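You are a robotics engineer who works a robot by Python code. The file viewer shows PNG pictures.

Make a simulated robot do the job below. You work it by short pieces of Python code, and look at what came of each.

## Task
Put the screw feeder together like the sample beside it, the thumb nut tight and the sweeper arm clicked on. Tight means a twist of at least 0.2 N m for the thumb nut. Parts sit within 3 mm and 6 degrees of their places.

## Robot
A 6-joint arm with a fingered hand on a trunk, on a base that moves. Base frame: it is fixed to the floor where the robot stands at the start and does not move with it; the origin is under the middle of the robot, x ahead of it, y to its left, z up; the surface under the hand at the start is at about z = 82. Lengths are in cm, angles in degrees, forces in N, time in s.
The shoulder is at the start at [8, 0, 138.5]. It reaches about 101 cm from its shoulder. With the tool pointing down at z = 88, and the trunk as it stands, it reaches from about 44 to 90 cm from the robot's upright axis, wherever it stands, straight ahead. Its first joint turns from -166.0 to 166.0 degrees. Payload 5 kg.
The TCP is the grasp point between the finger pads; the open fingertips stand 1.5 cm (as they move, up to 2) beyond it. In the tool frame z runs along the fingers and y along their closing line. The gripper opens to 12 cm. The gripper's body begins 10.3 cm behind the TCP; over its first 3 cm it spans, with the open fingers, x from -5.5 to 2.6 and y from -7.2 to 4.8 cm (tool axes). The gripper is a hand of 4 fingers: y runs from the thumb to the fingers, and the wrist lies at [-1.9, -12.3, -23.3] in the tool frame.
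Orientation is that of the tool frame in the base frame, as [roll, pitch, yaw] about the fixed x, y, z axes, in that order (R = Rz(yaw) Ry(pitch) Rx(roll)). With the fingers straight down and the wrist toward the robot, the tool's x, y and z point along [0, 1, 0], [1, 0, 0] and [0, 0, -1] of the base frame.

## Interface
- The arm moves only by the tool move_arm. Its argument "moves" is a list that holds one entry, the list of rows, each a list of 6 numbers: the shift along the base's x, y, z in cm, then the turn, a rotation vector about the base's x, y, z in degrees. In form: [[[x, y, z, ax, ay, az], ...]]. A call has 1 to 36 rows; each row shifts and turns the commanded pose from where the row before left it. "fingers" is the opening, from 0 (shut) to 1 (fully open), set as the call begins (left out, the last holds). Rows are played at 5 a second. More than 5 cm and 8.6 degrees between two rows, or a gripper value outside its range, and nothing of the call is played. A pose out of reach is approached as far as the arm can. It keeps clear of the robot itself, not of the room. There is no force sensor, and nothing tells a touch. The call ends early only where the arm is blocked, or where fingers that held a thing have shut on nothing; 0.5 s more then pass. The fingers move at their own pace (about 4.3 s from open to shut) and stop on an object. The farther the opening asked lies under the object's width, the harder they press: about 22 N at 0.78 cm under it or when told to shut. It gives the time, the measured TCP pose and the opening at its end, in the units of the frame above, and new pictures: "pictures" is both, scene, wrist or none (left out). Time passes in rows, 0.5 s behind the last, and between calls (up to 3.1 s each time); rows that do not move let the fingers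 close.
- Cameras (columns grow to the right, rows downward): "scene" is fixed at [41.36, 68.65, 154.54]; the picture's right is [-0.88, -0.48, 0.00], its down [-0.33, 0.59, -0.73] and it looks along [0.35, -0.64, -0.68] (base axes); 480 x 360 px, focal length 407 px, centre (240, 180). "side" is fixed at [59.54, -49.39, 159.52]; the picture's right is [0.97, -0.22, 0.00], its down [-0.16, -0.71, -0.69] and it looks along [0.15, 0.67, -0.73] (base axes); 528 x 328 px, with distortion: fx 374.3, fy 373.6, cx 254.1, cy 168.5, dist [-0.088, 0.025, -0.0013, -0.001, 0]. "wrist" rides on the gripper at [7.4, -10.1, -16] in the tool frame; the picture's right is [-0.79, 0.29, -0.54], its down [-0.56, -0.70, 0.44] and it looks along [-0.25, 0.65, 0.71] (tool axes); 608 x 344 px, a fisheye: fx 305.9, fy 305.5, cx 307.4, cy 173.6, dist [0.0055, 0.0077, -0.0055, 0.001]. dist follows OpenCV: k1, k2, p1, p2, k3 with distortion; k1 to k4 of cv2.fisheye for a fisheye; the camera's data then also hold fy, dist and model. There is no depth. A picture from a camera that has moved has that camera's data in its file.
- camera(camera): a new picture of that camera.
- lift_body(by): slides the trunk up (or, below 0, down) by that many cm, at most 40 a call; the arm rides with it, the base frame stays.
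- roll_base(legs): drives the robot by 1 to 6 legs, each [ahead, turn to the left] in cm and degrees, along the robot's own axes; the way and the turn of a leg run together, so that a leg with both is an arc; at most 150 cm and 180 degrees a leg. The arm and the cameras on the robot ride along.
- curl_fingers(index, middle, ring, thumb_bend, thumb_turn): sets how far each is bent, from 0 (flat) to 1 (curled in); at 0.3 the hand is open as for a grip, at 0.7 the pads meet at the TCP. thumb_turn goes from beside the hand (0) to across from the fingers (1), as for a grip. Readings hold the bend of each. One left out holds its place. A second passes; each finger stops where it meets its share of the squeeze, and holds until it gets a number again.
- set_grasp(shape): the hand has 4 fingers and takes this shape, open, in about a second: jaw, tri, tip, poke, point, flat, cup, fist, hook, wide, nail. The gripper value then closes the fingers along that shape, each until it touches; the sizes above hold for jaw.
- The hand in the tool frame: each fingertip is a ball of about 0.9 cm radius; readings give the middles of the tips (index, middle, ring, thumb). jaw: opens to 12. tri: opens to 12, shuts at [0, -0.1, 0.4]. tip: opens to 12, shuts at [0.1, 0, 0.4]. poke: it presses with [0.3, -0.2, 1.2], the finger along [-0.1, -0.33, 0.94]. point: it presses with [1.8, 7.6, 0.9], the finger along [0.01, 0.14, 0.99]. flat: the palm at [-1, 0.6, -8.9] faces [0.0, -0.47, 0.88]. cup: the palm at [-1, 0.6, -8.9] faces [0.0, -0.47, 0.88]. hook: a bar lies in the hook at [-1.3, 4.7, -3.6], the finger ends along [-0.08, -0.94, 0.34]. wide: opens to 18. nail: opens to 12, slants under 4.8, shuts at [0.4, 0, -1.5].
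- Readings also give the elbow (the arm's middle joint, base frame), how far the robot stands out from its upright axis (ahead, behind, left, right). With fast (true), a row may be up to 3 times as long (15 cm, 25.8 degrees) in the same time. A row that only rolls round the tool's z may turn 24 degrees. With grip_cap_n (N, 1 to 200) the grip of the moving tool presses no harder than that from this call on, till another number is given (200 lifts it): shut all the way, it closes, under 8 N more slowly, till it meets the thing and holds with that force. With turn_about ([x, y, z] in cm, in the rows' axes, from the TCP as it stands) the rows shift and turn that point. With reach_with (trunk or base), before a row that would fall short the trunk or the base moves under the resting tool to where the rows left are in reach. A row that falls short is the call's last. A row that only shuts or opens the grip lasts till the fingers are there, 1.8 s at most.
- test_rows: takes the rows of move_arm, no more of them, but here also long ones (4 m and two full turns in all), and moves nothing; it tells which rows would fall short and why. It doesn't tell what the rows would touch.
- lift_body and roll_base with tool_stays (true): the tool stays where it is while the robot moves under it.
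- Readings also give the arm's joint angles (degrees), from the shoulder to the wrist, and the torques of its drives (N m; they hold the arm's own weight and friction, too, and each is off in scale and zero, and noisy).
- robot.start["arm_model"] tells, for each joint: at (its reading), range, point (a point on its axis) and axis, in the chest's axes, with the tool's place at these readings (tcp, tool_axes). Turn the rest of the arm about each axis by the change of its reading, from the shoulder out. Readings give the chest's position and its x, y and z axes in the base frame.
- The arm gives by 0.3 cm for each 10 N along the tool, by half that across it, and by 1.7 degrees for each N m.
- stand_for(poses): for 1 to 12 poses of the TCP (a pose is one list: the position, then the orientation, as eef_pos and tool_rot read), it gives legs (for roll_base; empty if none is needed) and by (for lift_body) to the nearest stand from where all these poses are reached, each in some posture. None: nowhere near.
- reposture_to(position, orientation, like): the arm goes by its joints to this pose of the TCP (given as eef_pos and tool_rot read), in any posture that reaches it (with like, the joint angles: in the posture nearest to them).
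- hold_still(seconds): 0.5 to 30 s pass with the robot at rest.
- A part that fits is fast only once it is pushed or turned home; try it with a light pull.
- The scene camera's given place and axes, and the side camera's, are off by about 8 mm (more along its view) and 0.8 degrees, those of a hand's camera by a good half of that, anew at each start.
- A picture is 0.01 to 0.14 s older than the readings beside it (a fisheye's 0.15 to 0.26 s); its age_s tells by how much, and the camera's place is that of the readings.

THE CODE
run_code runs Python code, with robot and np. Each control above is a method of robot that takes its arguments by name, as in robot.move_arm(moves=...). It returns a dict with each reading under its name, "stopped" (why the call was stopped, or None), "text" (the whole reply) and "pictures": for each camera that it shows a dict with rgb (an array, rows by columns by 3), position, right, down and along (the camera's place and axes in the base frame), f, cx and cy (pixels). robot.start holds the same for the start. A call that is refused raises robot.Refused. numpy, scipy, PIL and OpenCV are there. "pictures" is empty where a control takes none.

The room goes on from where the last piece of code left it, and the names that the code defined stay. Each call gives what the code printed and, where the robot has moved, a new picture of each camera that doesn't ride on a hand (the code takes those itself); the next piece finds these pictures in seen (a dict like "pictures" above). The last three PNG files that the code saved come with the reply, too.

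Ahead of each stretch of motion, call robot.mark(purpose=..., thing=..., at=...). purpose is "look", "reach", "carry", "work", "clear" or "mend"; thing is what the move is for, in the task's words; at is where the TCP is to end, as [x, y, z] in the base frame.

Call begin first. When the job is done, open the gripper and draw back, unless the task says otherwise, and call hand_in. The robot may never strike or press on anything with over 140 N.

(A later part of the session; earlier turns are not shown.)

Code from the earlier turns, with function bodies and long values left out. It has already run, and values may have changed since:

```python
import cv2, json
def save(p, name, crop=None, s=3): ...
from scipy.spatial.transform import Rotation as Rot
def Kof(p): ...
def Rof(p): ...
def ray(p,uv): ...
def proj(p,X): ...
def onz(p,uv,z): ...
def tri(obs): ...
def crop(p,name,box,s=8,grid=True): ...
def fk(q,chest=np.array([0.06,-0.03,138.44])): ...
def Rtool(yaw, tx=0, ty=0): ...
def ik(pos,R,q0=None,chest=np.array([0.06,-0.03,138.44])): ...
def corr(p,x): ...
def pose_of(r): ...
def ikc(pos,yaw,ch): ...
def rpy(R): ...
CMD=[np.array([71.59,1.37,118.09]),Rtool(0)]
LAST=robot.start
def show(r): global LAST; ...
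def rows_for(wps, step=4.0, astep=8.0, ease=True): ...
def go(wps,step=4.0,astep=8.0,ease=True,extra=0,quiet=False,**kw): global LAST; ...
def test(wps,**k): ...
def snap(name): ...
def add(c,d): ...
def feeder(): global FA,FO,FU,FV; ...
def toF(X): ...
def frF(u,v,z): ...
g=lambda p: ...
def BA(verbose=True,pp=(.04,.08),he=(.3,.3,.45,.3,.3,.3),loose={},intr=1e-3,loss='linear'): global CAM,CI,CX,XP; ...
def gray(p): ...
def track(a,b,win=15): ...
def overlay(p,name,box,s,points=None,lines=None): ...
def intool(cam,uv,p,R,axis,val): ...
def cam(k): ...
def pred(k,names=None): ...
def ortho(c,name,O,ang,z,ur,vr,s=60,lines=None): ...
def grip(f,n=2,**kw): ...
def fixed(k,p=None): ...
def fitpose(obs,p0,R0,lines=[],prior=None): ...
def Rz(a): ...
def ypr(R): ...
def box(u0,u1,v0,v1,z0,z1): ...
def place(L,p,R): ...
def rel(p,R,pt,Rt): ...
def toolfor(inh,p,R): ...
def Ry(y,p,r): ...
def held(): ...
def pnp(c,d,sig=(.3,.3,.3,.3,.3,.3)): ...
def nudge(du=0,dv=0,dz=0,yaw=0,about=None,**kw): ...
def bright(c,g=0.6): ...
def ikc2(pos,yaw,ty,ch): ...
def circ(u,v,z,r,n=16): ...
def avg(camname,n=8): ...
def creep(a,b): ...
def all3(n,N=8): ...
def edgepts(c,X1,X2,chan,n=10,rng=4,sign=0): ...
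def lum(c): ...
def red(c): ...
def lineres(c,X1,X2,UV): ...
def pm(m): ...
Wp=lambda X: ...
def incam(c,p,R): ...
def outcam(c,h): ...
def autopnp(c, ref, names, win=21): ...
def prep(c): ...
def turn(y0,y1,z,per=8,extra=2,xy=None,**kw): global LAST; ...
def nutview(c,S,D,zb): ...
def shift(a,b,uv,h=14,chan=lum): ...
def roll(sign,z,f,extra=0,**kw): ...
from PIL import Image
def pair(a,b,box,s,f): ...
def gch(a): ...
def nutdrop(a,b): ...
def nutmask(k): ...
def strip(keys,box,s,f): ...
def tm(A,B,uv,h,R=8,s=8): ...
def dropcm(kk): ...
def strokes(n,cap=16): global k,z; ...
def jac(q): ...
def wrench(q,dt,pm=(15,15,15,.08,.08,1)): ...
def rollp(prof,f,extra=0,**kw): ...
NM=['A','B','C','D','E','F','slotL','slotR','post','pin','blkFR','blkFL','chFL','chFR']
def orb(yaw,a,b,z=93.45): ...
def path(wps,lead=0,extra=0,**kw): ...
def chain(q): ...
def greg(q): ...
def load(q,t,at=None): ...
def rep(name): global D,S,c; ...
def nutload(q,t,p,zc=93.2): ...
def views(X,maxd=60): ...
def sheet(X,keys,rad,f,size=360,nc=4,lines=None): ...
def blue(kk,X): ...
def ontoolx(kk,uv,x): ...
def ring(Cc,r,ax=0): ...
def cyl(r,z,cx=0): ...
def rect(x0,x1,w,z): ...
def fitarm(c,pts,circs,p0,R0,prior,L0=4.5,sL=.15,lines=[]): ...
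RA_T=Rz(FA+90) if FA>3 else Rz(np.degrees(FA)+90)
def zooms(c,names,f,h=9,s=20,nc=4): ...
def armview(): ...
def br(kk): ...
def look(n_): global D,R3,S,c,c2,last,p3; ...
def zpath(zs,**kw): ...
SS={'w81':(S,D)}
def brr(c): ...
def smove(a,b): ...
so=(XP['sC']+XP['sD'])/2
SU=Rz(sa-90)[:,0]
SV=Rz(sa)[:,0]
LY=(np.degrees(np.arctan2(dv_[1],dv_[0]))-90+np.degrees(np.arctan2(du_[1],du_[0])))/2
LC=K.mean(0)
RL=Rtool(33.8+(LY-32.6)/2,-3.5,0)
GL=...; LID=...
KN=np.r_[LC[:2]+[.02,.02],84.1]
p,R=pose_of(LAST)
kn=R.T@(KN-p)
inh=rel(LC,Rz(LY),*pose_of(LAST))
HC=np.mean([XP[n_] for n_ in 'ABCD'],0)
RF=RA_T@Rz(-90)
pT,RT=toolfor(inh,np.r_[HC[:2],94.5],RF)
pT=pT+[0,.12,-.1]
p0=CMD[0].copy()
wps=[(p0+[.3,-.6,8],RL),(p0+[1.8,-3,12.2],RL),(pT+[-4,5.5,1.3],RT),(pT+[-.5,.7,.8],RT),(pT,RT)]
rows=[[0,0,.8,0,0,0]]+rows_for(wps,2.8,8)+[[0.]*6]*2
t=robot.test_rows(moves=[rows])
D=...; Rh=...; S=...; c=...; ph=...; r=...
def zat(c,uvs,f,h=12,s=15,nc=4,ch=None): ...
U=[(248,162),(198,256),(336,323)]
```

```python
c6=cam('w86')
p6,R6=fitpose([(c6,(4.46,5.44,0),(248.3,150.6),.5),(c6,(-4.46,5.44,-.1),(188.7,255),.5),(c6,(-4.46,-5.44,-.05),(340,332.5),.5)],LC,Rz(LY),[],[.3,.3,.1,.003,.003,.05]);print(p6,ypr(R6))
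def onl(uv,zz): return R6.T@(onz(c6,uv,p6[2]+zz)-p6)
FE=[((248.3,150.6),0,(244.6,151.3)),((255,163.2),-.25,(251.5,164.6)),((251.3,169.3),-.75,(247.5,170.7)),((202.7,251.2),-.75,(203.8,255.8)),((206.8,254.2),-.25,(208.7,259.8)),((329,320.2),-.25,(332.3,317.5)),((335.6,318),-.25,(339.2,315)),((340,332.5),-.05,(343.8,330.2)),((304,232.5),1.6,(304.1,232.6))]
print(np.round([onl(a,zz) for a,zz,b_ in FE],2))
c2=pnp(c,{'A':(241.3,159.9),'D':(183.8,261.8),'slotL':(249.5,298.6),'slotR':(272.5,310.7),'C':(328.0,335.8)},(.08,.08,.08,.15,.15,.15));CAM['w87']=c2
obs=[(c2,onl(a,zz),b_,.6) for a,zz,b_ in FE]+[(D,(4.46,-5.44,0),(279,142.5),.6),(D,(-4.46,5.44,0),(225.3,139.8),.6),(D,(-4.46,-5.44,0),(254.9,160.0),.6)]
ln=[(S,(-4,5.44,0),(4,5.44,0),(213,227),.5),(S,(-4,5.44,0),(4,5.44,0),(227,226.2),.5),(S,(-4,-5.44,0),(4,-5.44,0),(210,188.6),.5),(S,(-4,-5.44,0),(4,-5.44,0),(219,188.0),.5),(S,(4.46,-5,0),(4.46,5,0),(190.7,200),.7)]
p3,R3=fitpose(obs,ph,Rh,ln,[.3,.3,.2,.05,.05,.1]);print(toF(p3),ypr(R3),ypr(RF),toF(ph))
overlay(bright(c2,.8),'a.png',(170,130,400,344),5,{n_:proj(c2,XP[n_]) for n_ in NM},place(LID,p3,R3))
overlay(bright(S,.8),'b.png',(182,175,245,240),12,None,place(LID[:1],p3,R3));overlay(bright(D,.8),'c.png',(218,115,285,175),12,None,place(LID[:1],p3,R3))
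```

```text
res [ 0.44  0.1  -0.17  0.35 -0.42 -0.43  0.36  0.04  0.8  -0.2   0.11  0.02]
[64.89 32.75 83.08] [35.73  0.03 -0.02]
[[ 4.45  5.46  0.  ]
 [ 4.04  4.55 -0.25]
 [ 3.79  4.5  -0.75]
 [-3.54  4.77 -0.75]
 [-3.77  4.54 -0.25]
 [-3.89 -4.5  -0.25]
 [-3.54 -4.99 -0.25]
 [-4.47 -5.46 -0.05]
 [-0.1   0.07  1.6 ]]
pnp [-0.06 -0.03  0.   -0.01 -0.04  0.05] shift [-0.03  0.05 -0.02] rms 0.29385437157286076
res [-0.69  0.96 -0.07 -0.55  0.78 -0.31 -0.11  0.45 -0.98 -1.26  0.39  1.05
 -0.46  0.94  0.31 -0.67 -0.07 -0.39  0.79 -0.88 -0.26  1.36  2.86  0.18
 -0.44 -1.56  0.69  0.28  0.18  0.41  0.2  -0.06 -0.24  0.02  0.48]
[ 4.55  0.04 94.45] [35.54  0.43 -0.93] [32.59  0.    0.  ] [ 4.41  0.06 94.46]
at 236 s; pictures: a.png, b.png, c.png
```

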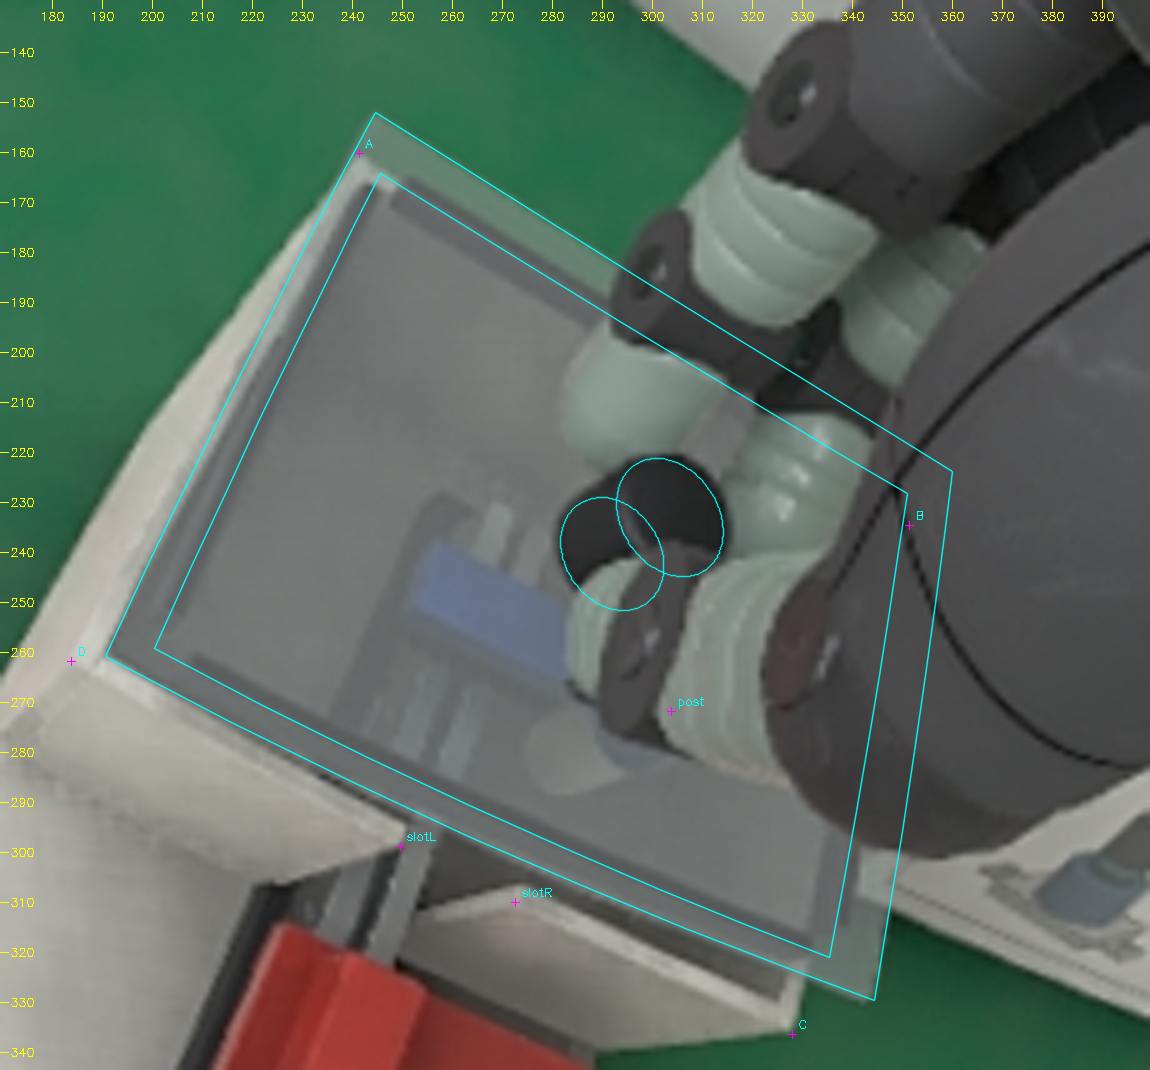

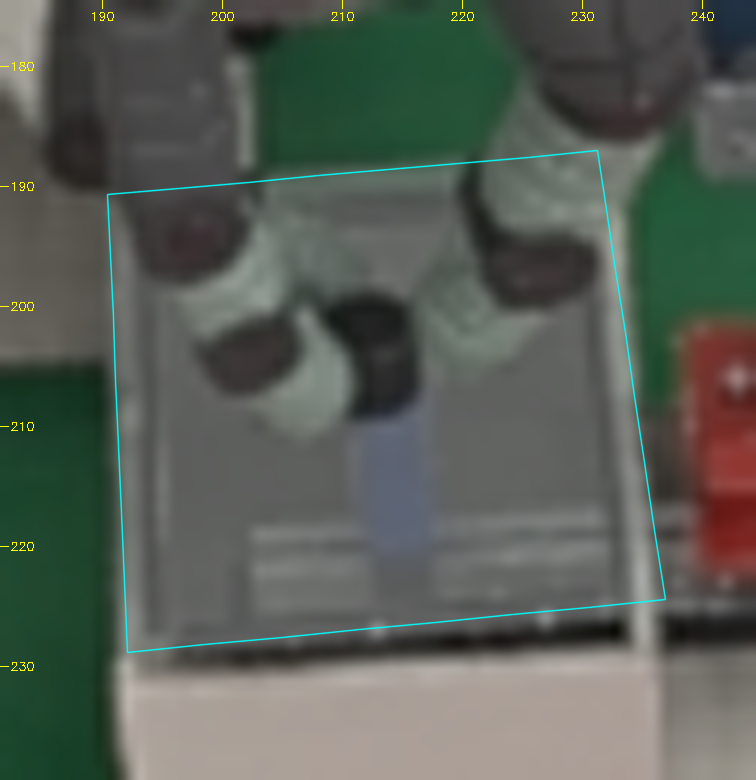

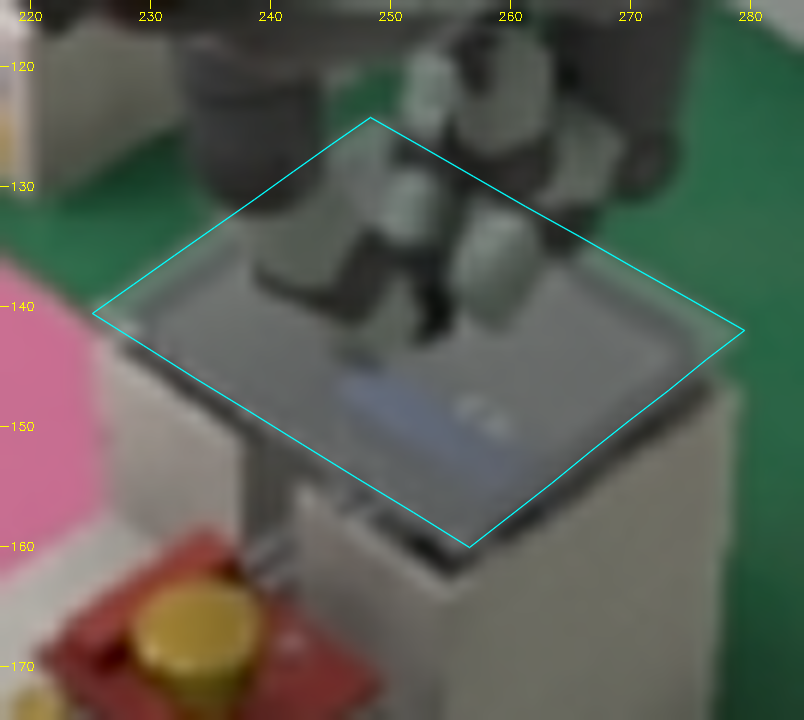

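```python
hL=incam(c2,p3,R3)
Q=Rot.from_rotvec(.9*Rot.from_matrix(RF@R3.T).as_rotvec()).as_matrix()
r=go([(np.r_[HC[:2],94.15]+Q@(CMD[0]-p3),Q@CMD[1])],step=.8,astep=1.5,extra=2);FREE=r
c,S,D=all3('w88');SS['w88']=(S,D)
c2=autopnp(c,CAM['w87'],['slotL','slotR','C','D'],9);p3,R3=outcam(c2,hL);print(toF(p3),ypr(R3))
overlay(bright(c2,.8),'a.png',(170,130,400,344),5,{n_:proj(c2,XP[n_]) for n_ in NM},place(LID[:1],p3,R3))
zat(c,U,'b.png',18,13,3);overlay(bright(S,.8),'c.png',(182,175,245,240),14,None,place(LID[:1],p3,R3))
```

```text
t 237.3 stop None pos [75.62 19.65 95.75] d [-0.02 -0.14  0.06] drot [-0.09 -0.36  0.41] w 0.75
  q [-15.3, 5.4, 0.0, 103.4, 10.5, -69.0, -14.9] tq [-0.36, 16.2, 0.62, 9.11, 0.26, 1.18, 0.02] bend [0.68, 0.71, 1.0, 0.64, 1.0] 
  tips [[1.16, 1.0, 0.52], [-1.14, 0.63, 0.38], [-3.28, -0.6, -7.71], [0.01, -1.86, 0.25]] chest [16.95, 0.09, 150.8]
pnp [-0.05 -0.08 -0.07  0.03 -0.03  0.03] shift [-0.06  0.08  0.06] rms 0.4556791656577356
{'slotL': [0.4, -0.3], 'slotR': [-0.8, 0.4], 'C': [0.6, 0.0], 'D': [-0.3, -0.2]}
[ 4.45 -0.11 94.19] [33.28 -0.24  0.  ]
at 237 s; pictures: scene, side, a.png, b.png, c.png
```

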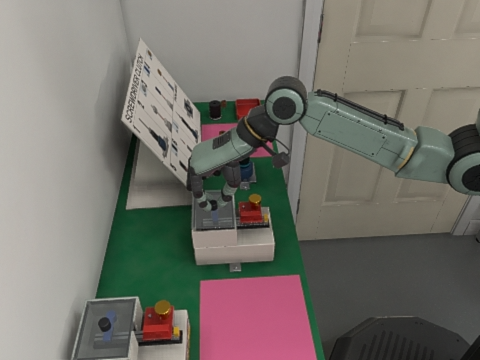

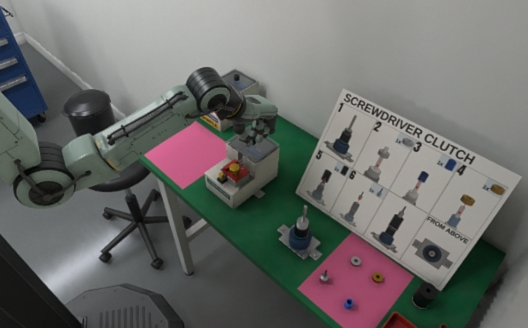

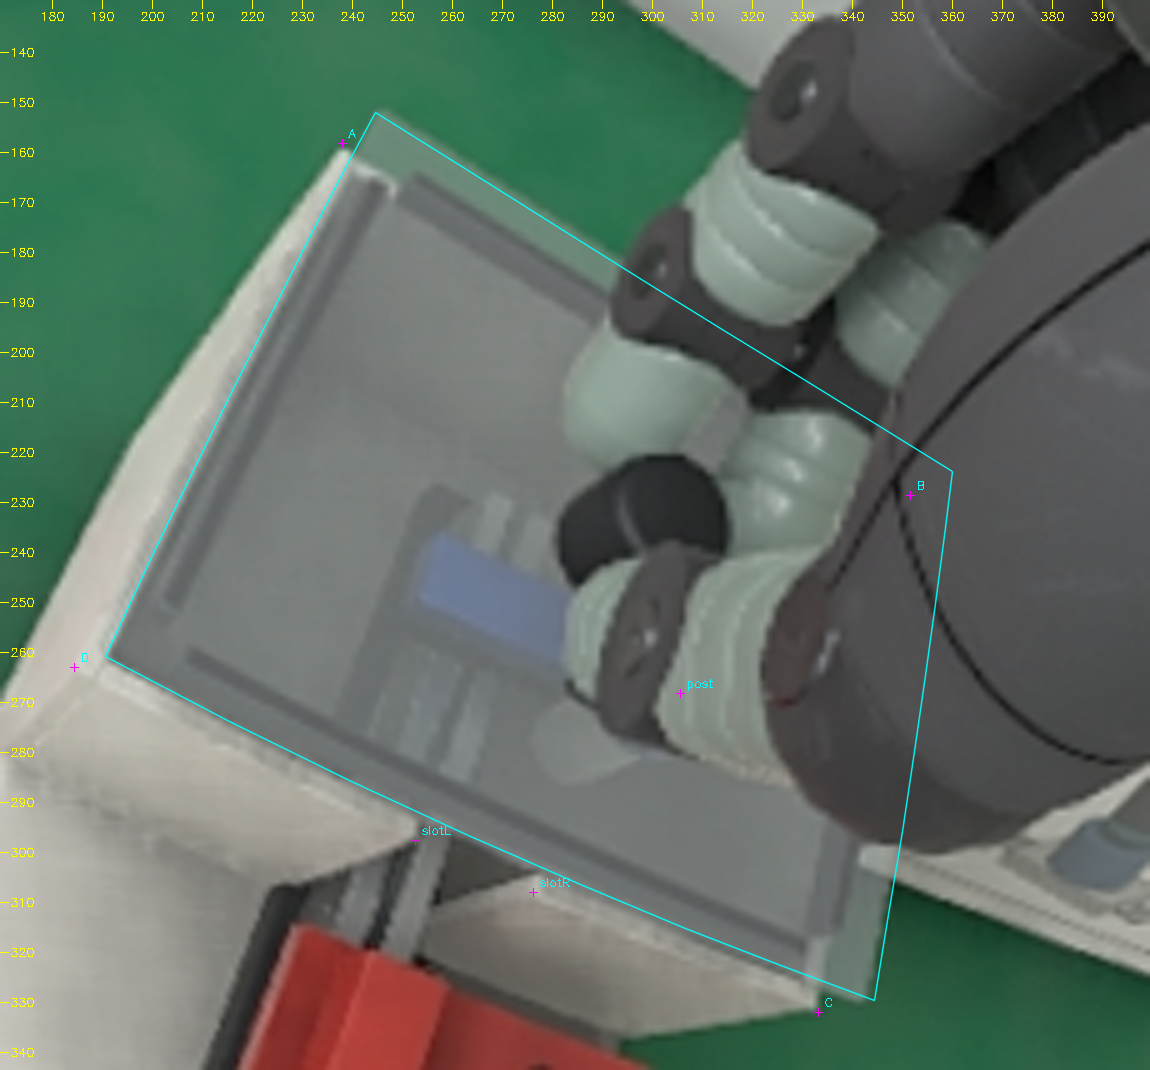

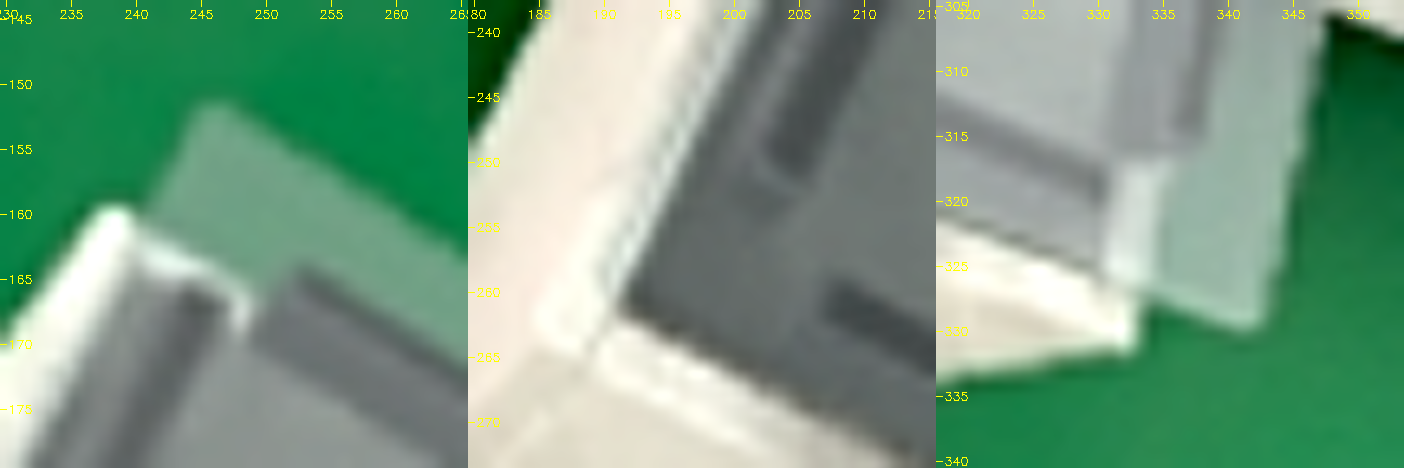

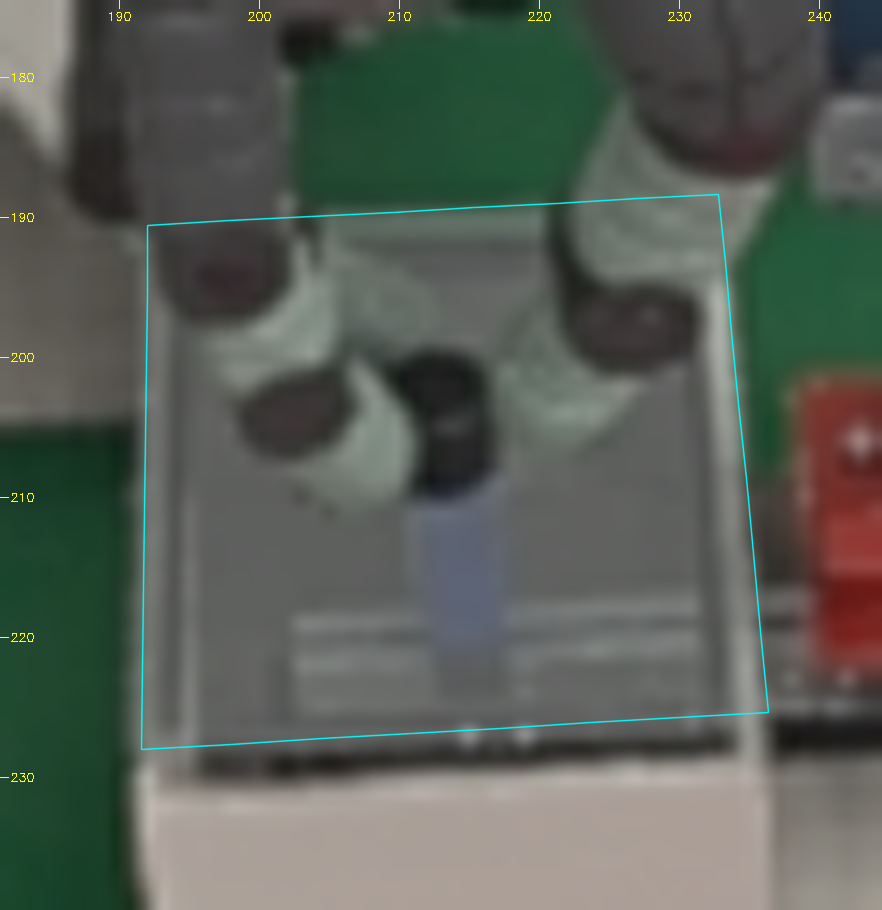

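```python
p0=CMD[0].copy()
r=path([(p0+.1*FV+[0,0,-.15],CMD[1]),(p0+.11*FV+[0,0,-.45],CMD[1]),(p0+.11*FV+[0,0,-.75],CMD[1]),(p0+.11*FV+[0,0,-.95],CMD[1])],extra=2)
c,S,D=all3('w89');SS['w89']=(S,D)
w=wrench(LAST['joint angles'],np.array(LAST['joint torques'])-FREE['joint torques'],(30,30,30,.15,.15,.15))[0];print(w)
p3,R3=outcam(c,hL);print(toF(p3),ypr(R3))
LS=place(LID[:1],np.r_[HC[:2],93.4],RF)
crop(bright(c,.8),'a.png',(170,130,400,344),5)
overlay(bright(D,.8),'b.png',(218,115,285,175),14,None,LS);overlay(bright(S,.8),'c.png',(182,175,245,240),14,None,LS)
```

```text
t 239.0 stop None pos [75.61 19.68 94.85] d [ 0.03 -0.2   0.11] drot [-0.09 -0.36  0.41] w 0.7
  q [-15.5, 5.2, 0.0, 102.3, 10.5, -67.7, -15.1] tq [-0.2, 13.43, 0.8, 8.35, 0.23, 0.97, -0.04] bend [0.67, 0.71, 1.0, 0.64, 1.0] 
  tips [[1.31, 1.12, 0.61], [-1.12, 0.72, 0.33], [-3.27, -0.5, -7.72], [0.01, -1.86, 0.25]] chest [16.89, 0.06, 150.8]
[-1.52 -0.7  -1.94  0.05 -0.09  0.01]
[ 4.28  0.1  93.53] [33.25 -0.15  0.06]
at 239 s; pictures: scene, side, a.png, b.png, c.png
```

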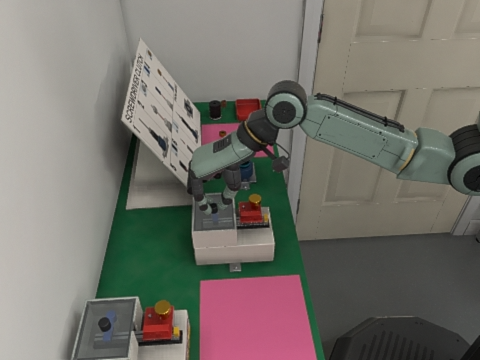

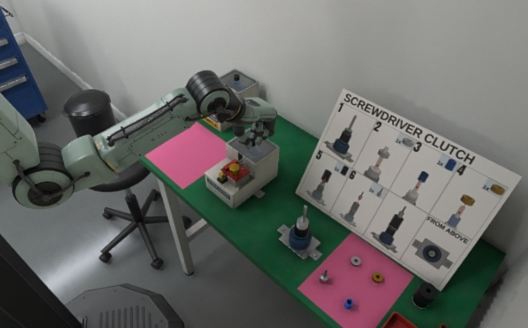

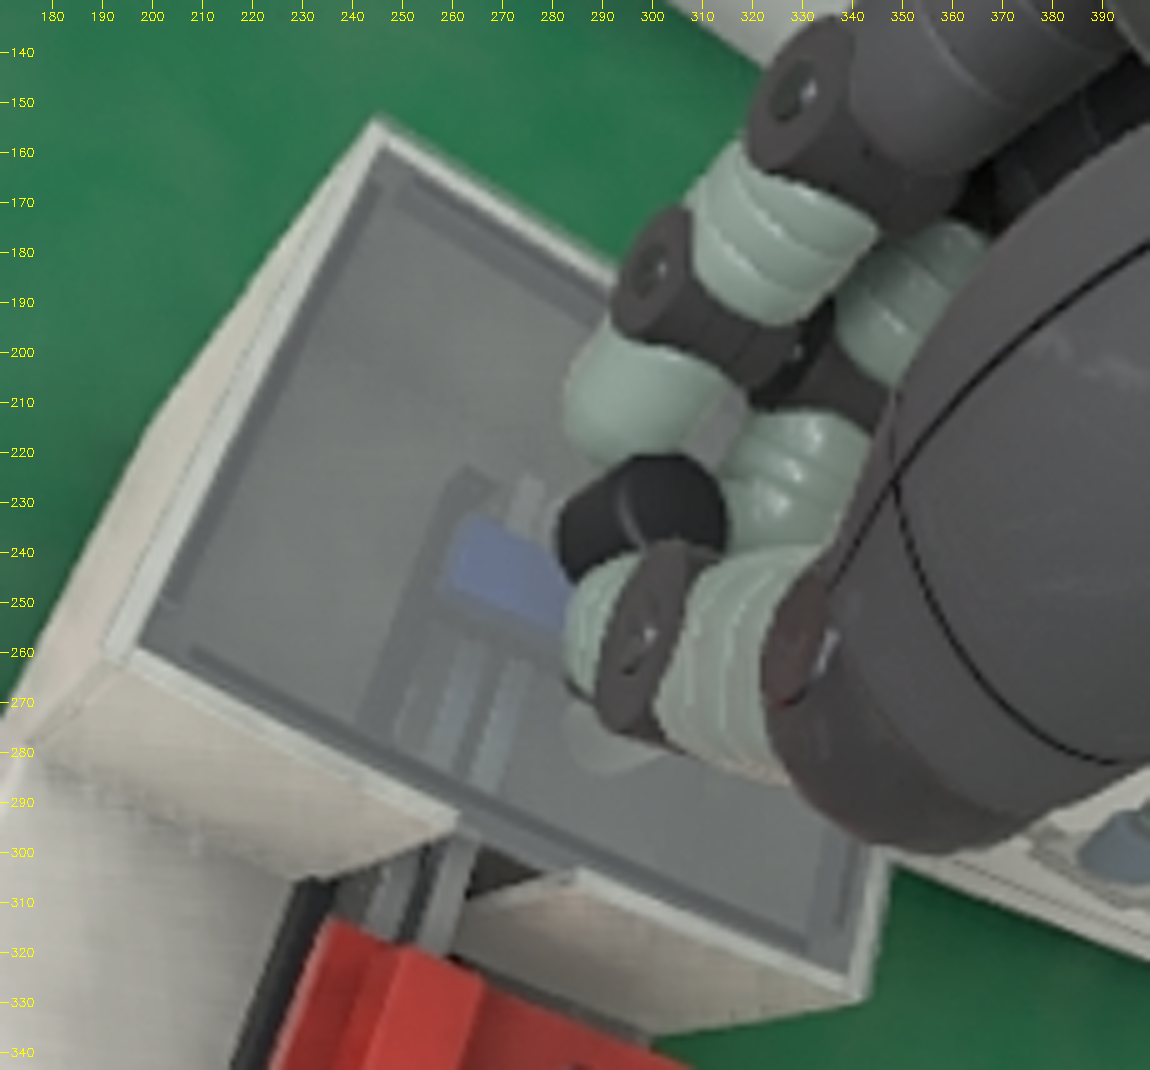

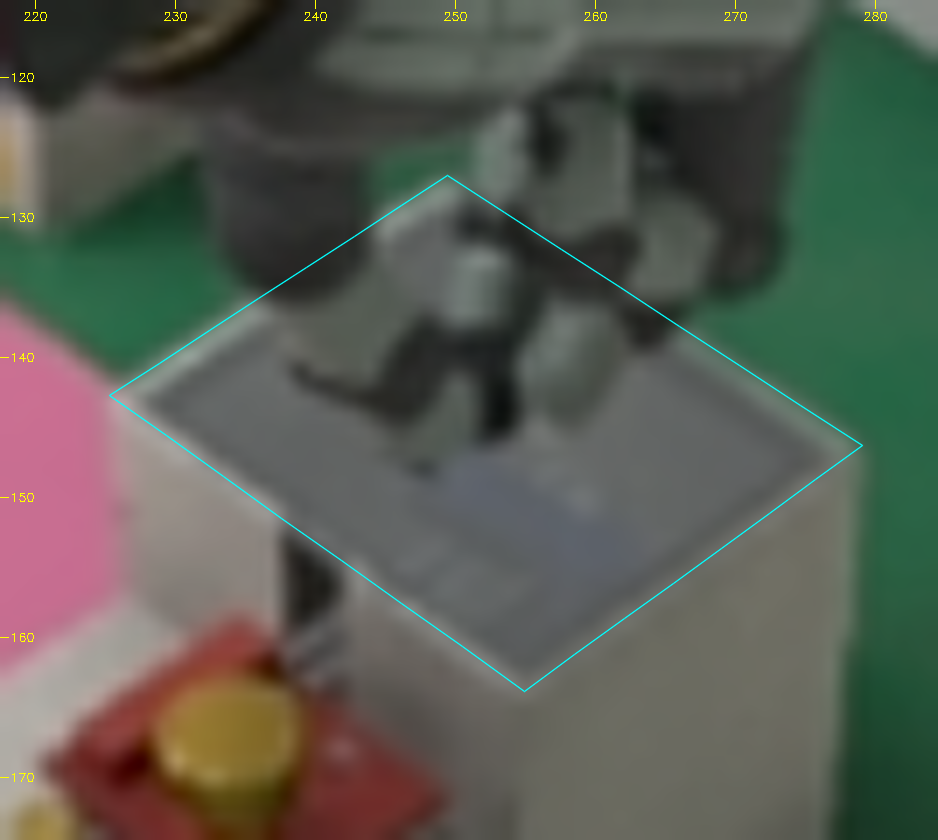

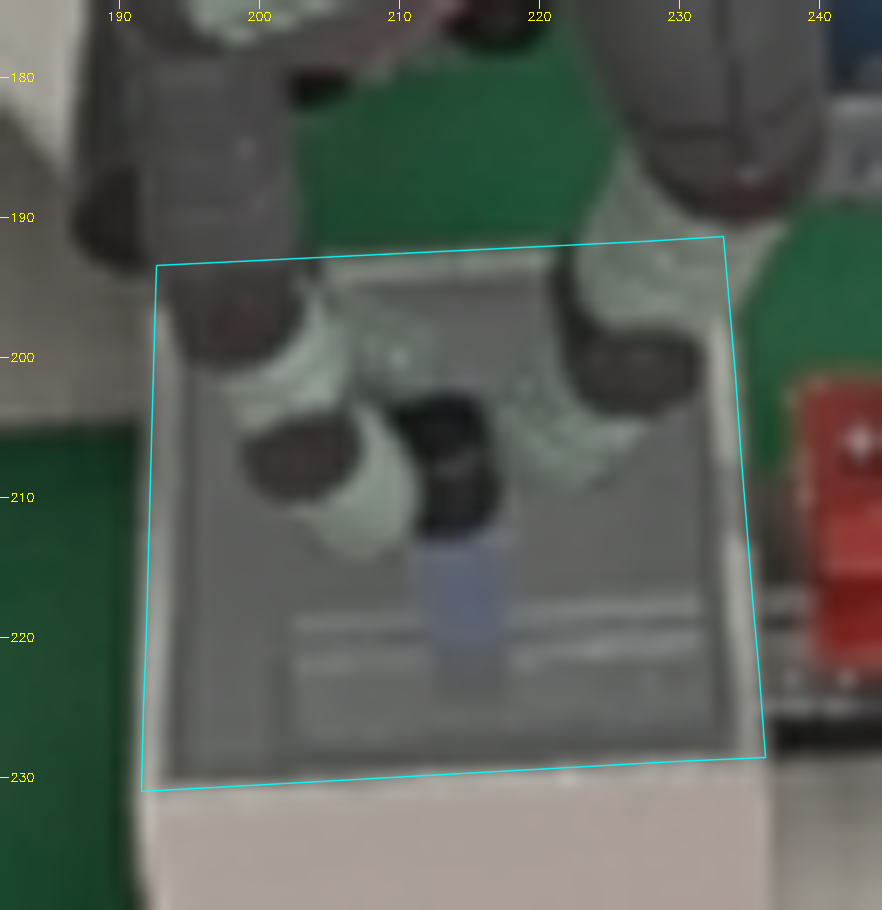

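```python
p0=CMD[0].copy()
robot.mark(purpose='work',thing='lid',at=p0.tolist())
r=path([(p0+[0,0,-.25],CMD[1]),(p0+[0,0,-.45],CMD[1])])
print(wrench(LAST['joint angles'],np.array(LAST['joint torques'])-FREE['joint torques'],(30,30,30,.15,.15,.15))[0])
END=np.array([64,6,106.])
robot.mark(purpose='clear',thing='lid',at=END.tolist())
rows=[[0.]*6]+rows_for([(p0+[0,0,3.5],CMD[1]),(p0+[-2.5,-3,7],CMD[1]),(END,CMD[1])],2.8,8)+[[0.]*6]
t=robot.test_rows(moves=[rows]);print(t['text'])
if 'every row is in reach' in t['text']:
    r=robot.move_arm(moves=[rows],fingers=0.35);CMD[0]=END;show(r)
    c,S,D=all3('w90');SS['w90']=(S,D)
    Image.fromarray(np.clip(bright(c,.85)['rgb'],0,255).astype(np.uint8)).resize((1520,860),Image.BICUBIC).save('a.png')
    crop(bright(S,.8),'b.png',(65,175,290,360),6);crop(bright(D,.8),'c.png',(185,60,295,215),7)
```

```text
t 239.6 stop None pos [75.63 19.7  94.88] d [ 0.05 -0.18  0.59] drot [ 0.01 -0.53  0.41] w 0.43
  q [-15.5, 5.2, 0.0, 102.1, 10.6, -67.4, -15.1] tq [0.01, 10.15, 0.53, 4.26, -0.27, 0.22, -0.13] bend [0.66, 0.71, 1.0, 0.65, 1.0] 
  tips [[1.21, 1.04, 0.59], [-1.18, 0.62, 0.26], [-3.27, -0.5, -7.72], [0.01, -1.86, 0.25]] chest [16.83, -0.07, 151.06]
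[  1.    -0.02 -11.2    0.05  -0.05   0.01]
every row is in reach
fingertips at the last pose, as now bent (base frame): [[64.3, 7.4, 105.5], [65.1, 5.1, 105.8], [64.8, 2.4, 113.7], [62.4, 5.0, 105.6]]
t 243.5 stop None pos [ 64.03   5.85 106.18] d [ 0.03 -0.15  0.18] drot [ 0.01 -0.53  0.41] w 4.39
  q [5.9, -6.5, 0.0, 135.5, 23.0, -93.4, -27.1] tq [-0.74, 8.84, 0.75, 7.59, 0.5, 1.0, 0.09] bend [0.56, 0.56, 0.95, 0.55, 1.0] 
  tips [[1.0, 2.97, 0.41], [-1.09, 3.03, 0.51], [-3.25, -0.86, -6.57], [0.0, -3.21, 0.27]] chest [16.95, -0.07, 150.95]
at 243 s; pictures: scene, side, a.png, b.png, c.png
```

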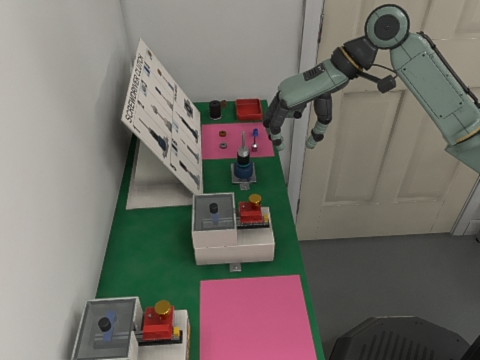

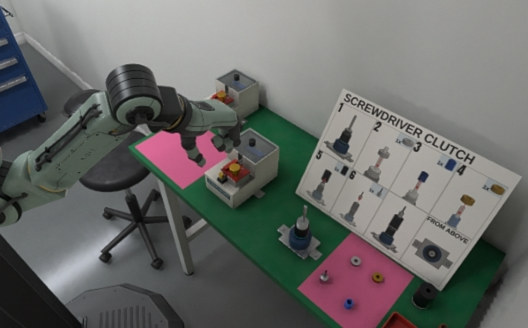

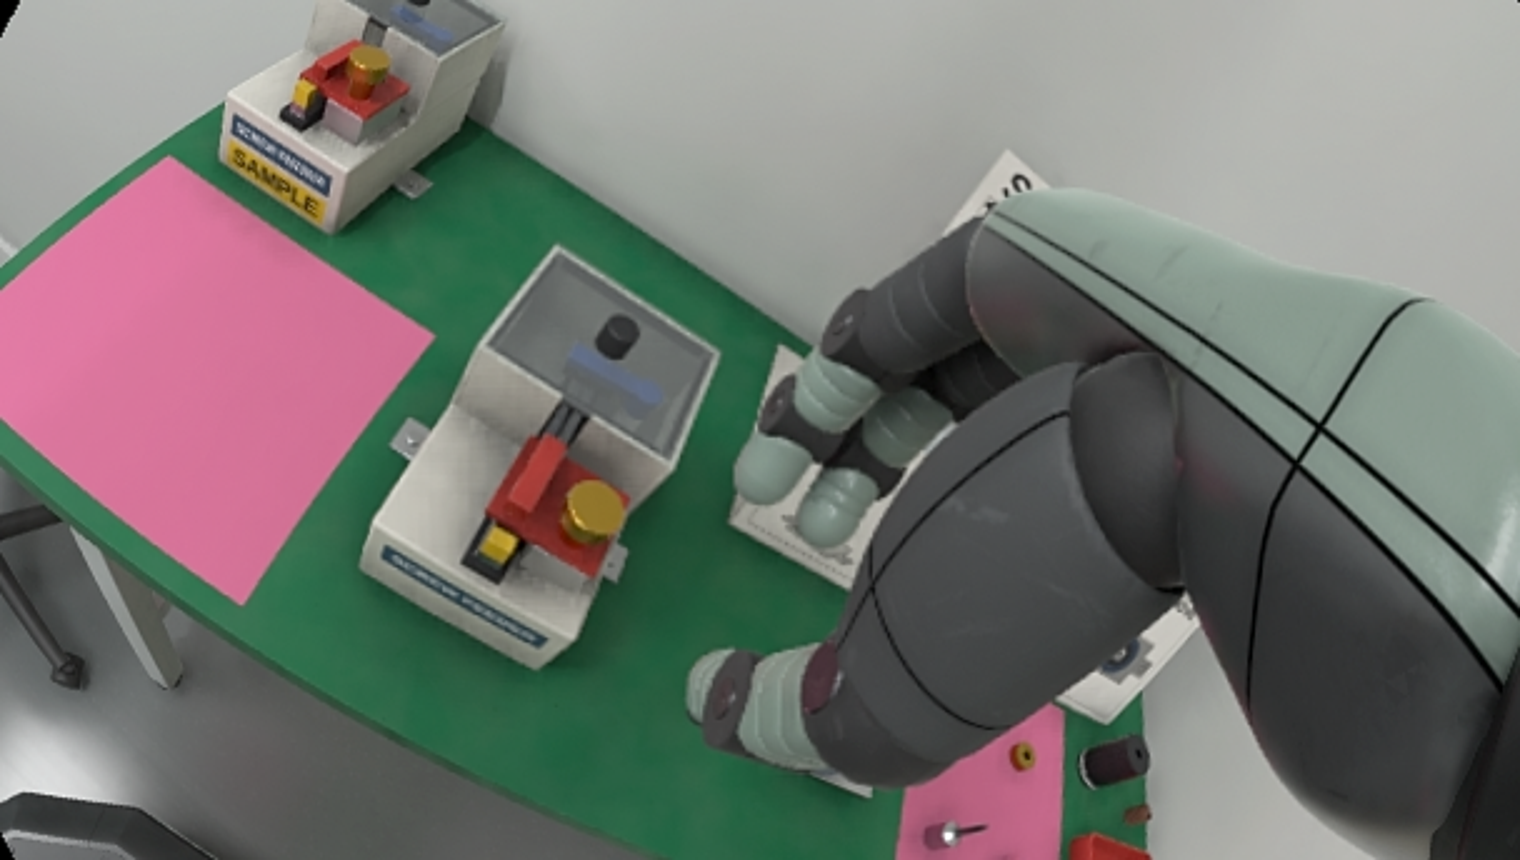

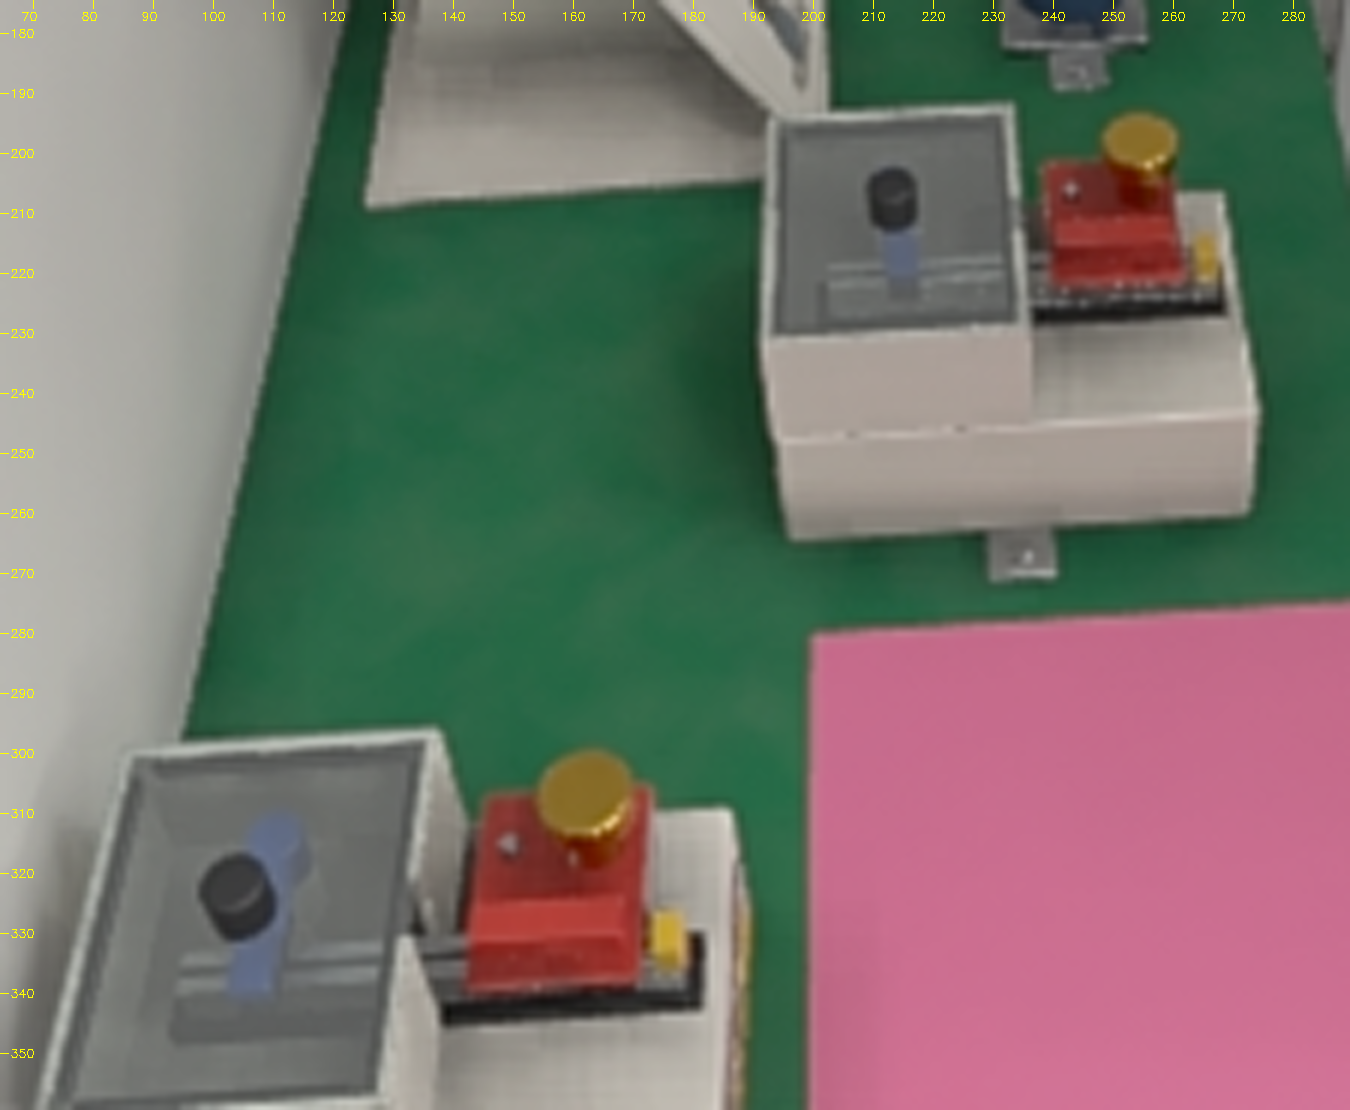

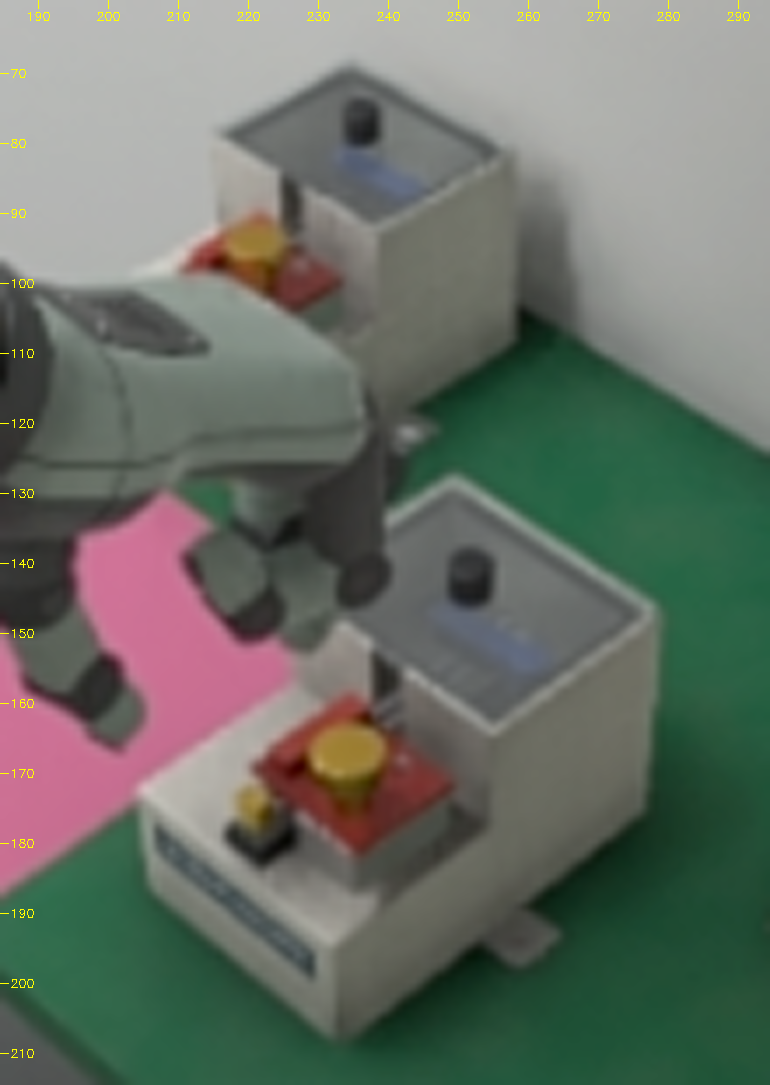

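```python
def toS(X): d=X-np.r_[so[:2],0];return np.array([d@SU,d@SV,d[2]])
for n_,a,b_ in [('knob',((213.2,205.0),(251.6,140.2)),((103,321.3),(236.2,75.4))),('nut',((254.4,197.7),(234.3,166.6)),((162.2,306.6),(221.2,94.2)))]:
    print(n_,toF(tri([(S,a[0]),(D,a[1])])[0]),'sample',toS(tri([(S,b_[0]),(D,b_[1])])[0]))
print('tab',toF(onz(S,(265.3,216.2),91.2)),'sample',toS(onz(S,(175.7,330),91.2)))
def two(a,b_,box,s,f):
    ims=[Image.fromarray(np.clip(x['rgb'],0,255).astype(np.uint8)).crop(box).resize(((box[2]-box[0])*s,(box[3]-box[1])*s),Image.BICUBIC) for x in (a,b_)]
    o=Image.new('RGB',(ims[0].width*2,ims[0].height));o.paste(ims[0],(0,0));o.paste(ims[1],(ims[0].width,0));o.save(f)
two(cam('S'),S,(110,30,310,290),4,'a.png');two(cam('D'),D,(260,80,528,328),3,'b.png')
```

```text
knob [ 4.37  0.05 94.96] sample [ 4.4  -0.09 94.84]
nut [-4.47 -2.75 93.75] sample [-4.59 -2.9  93.58]
tab [-6.55  0.46 91.2 ] sample [-6.75  0.19 91.2 ]
at 243 s; pictures: a.png, b.png
```

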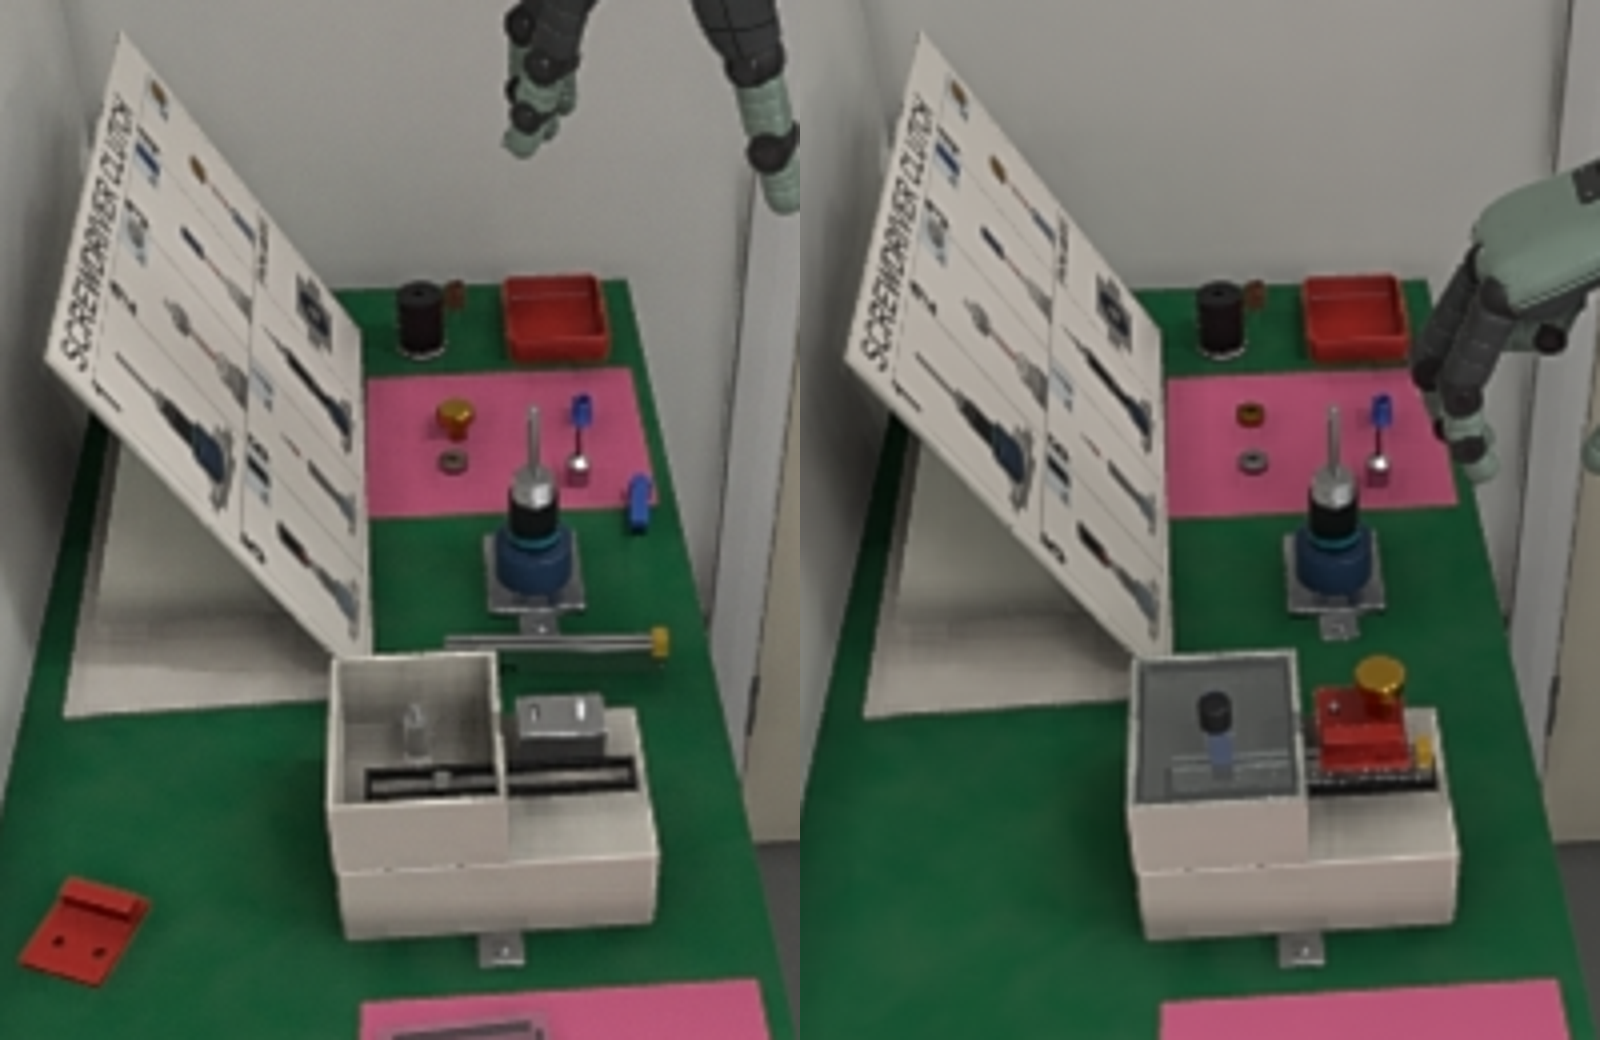

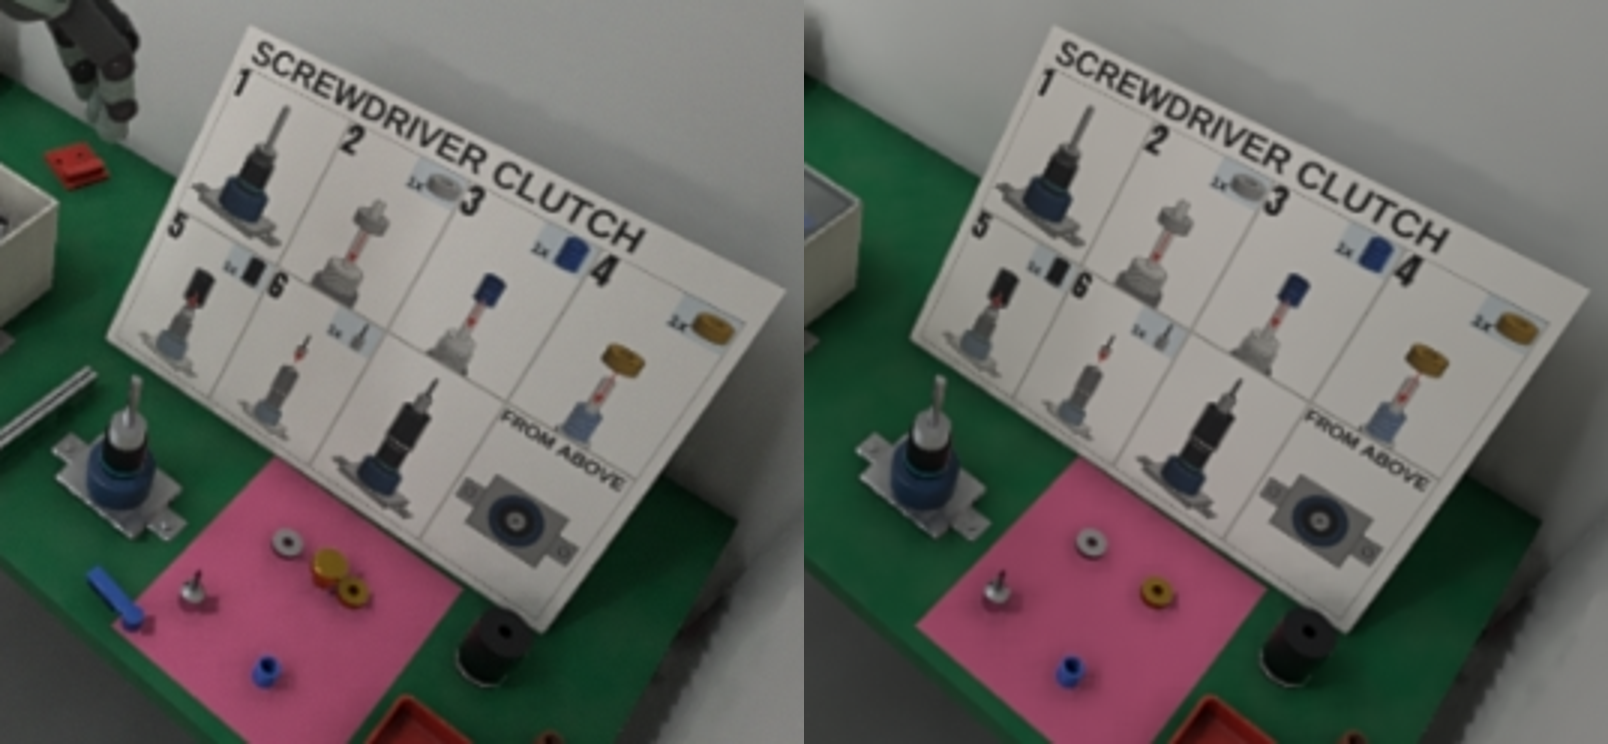

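Request:
hand_in()

```text
Handed in.
```

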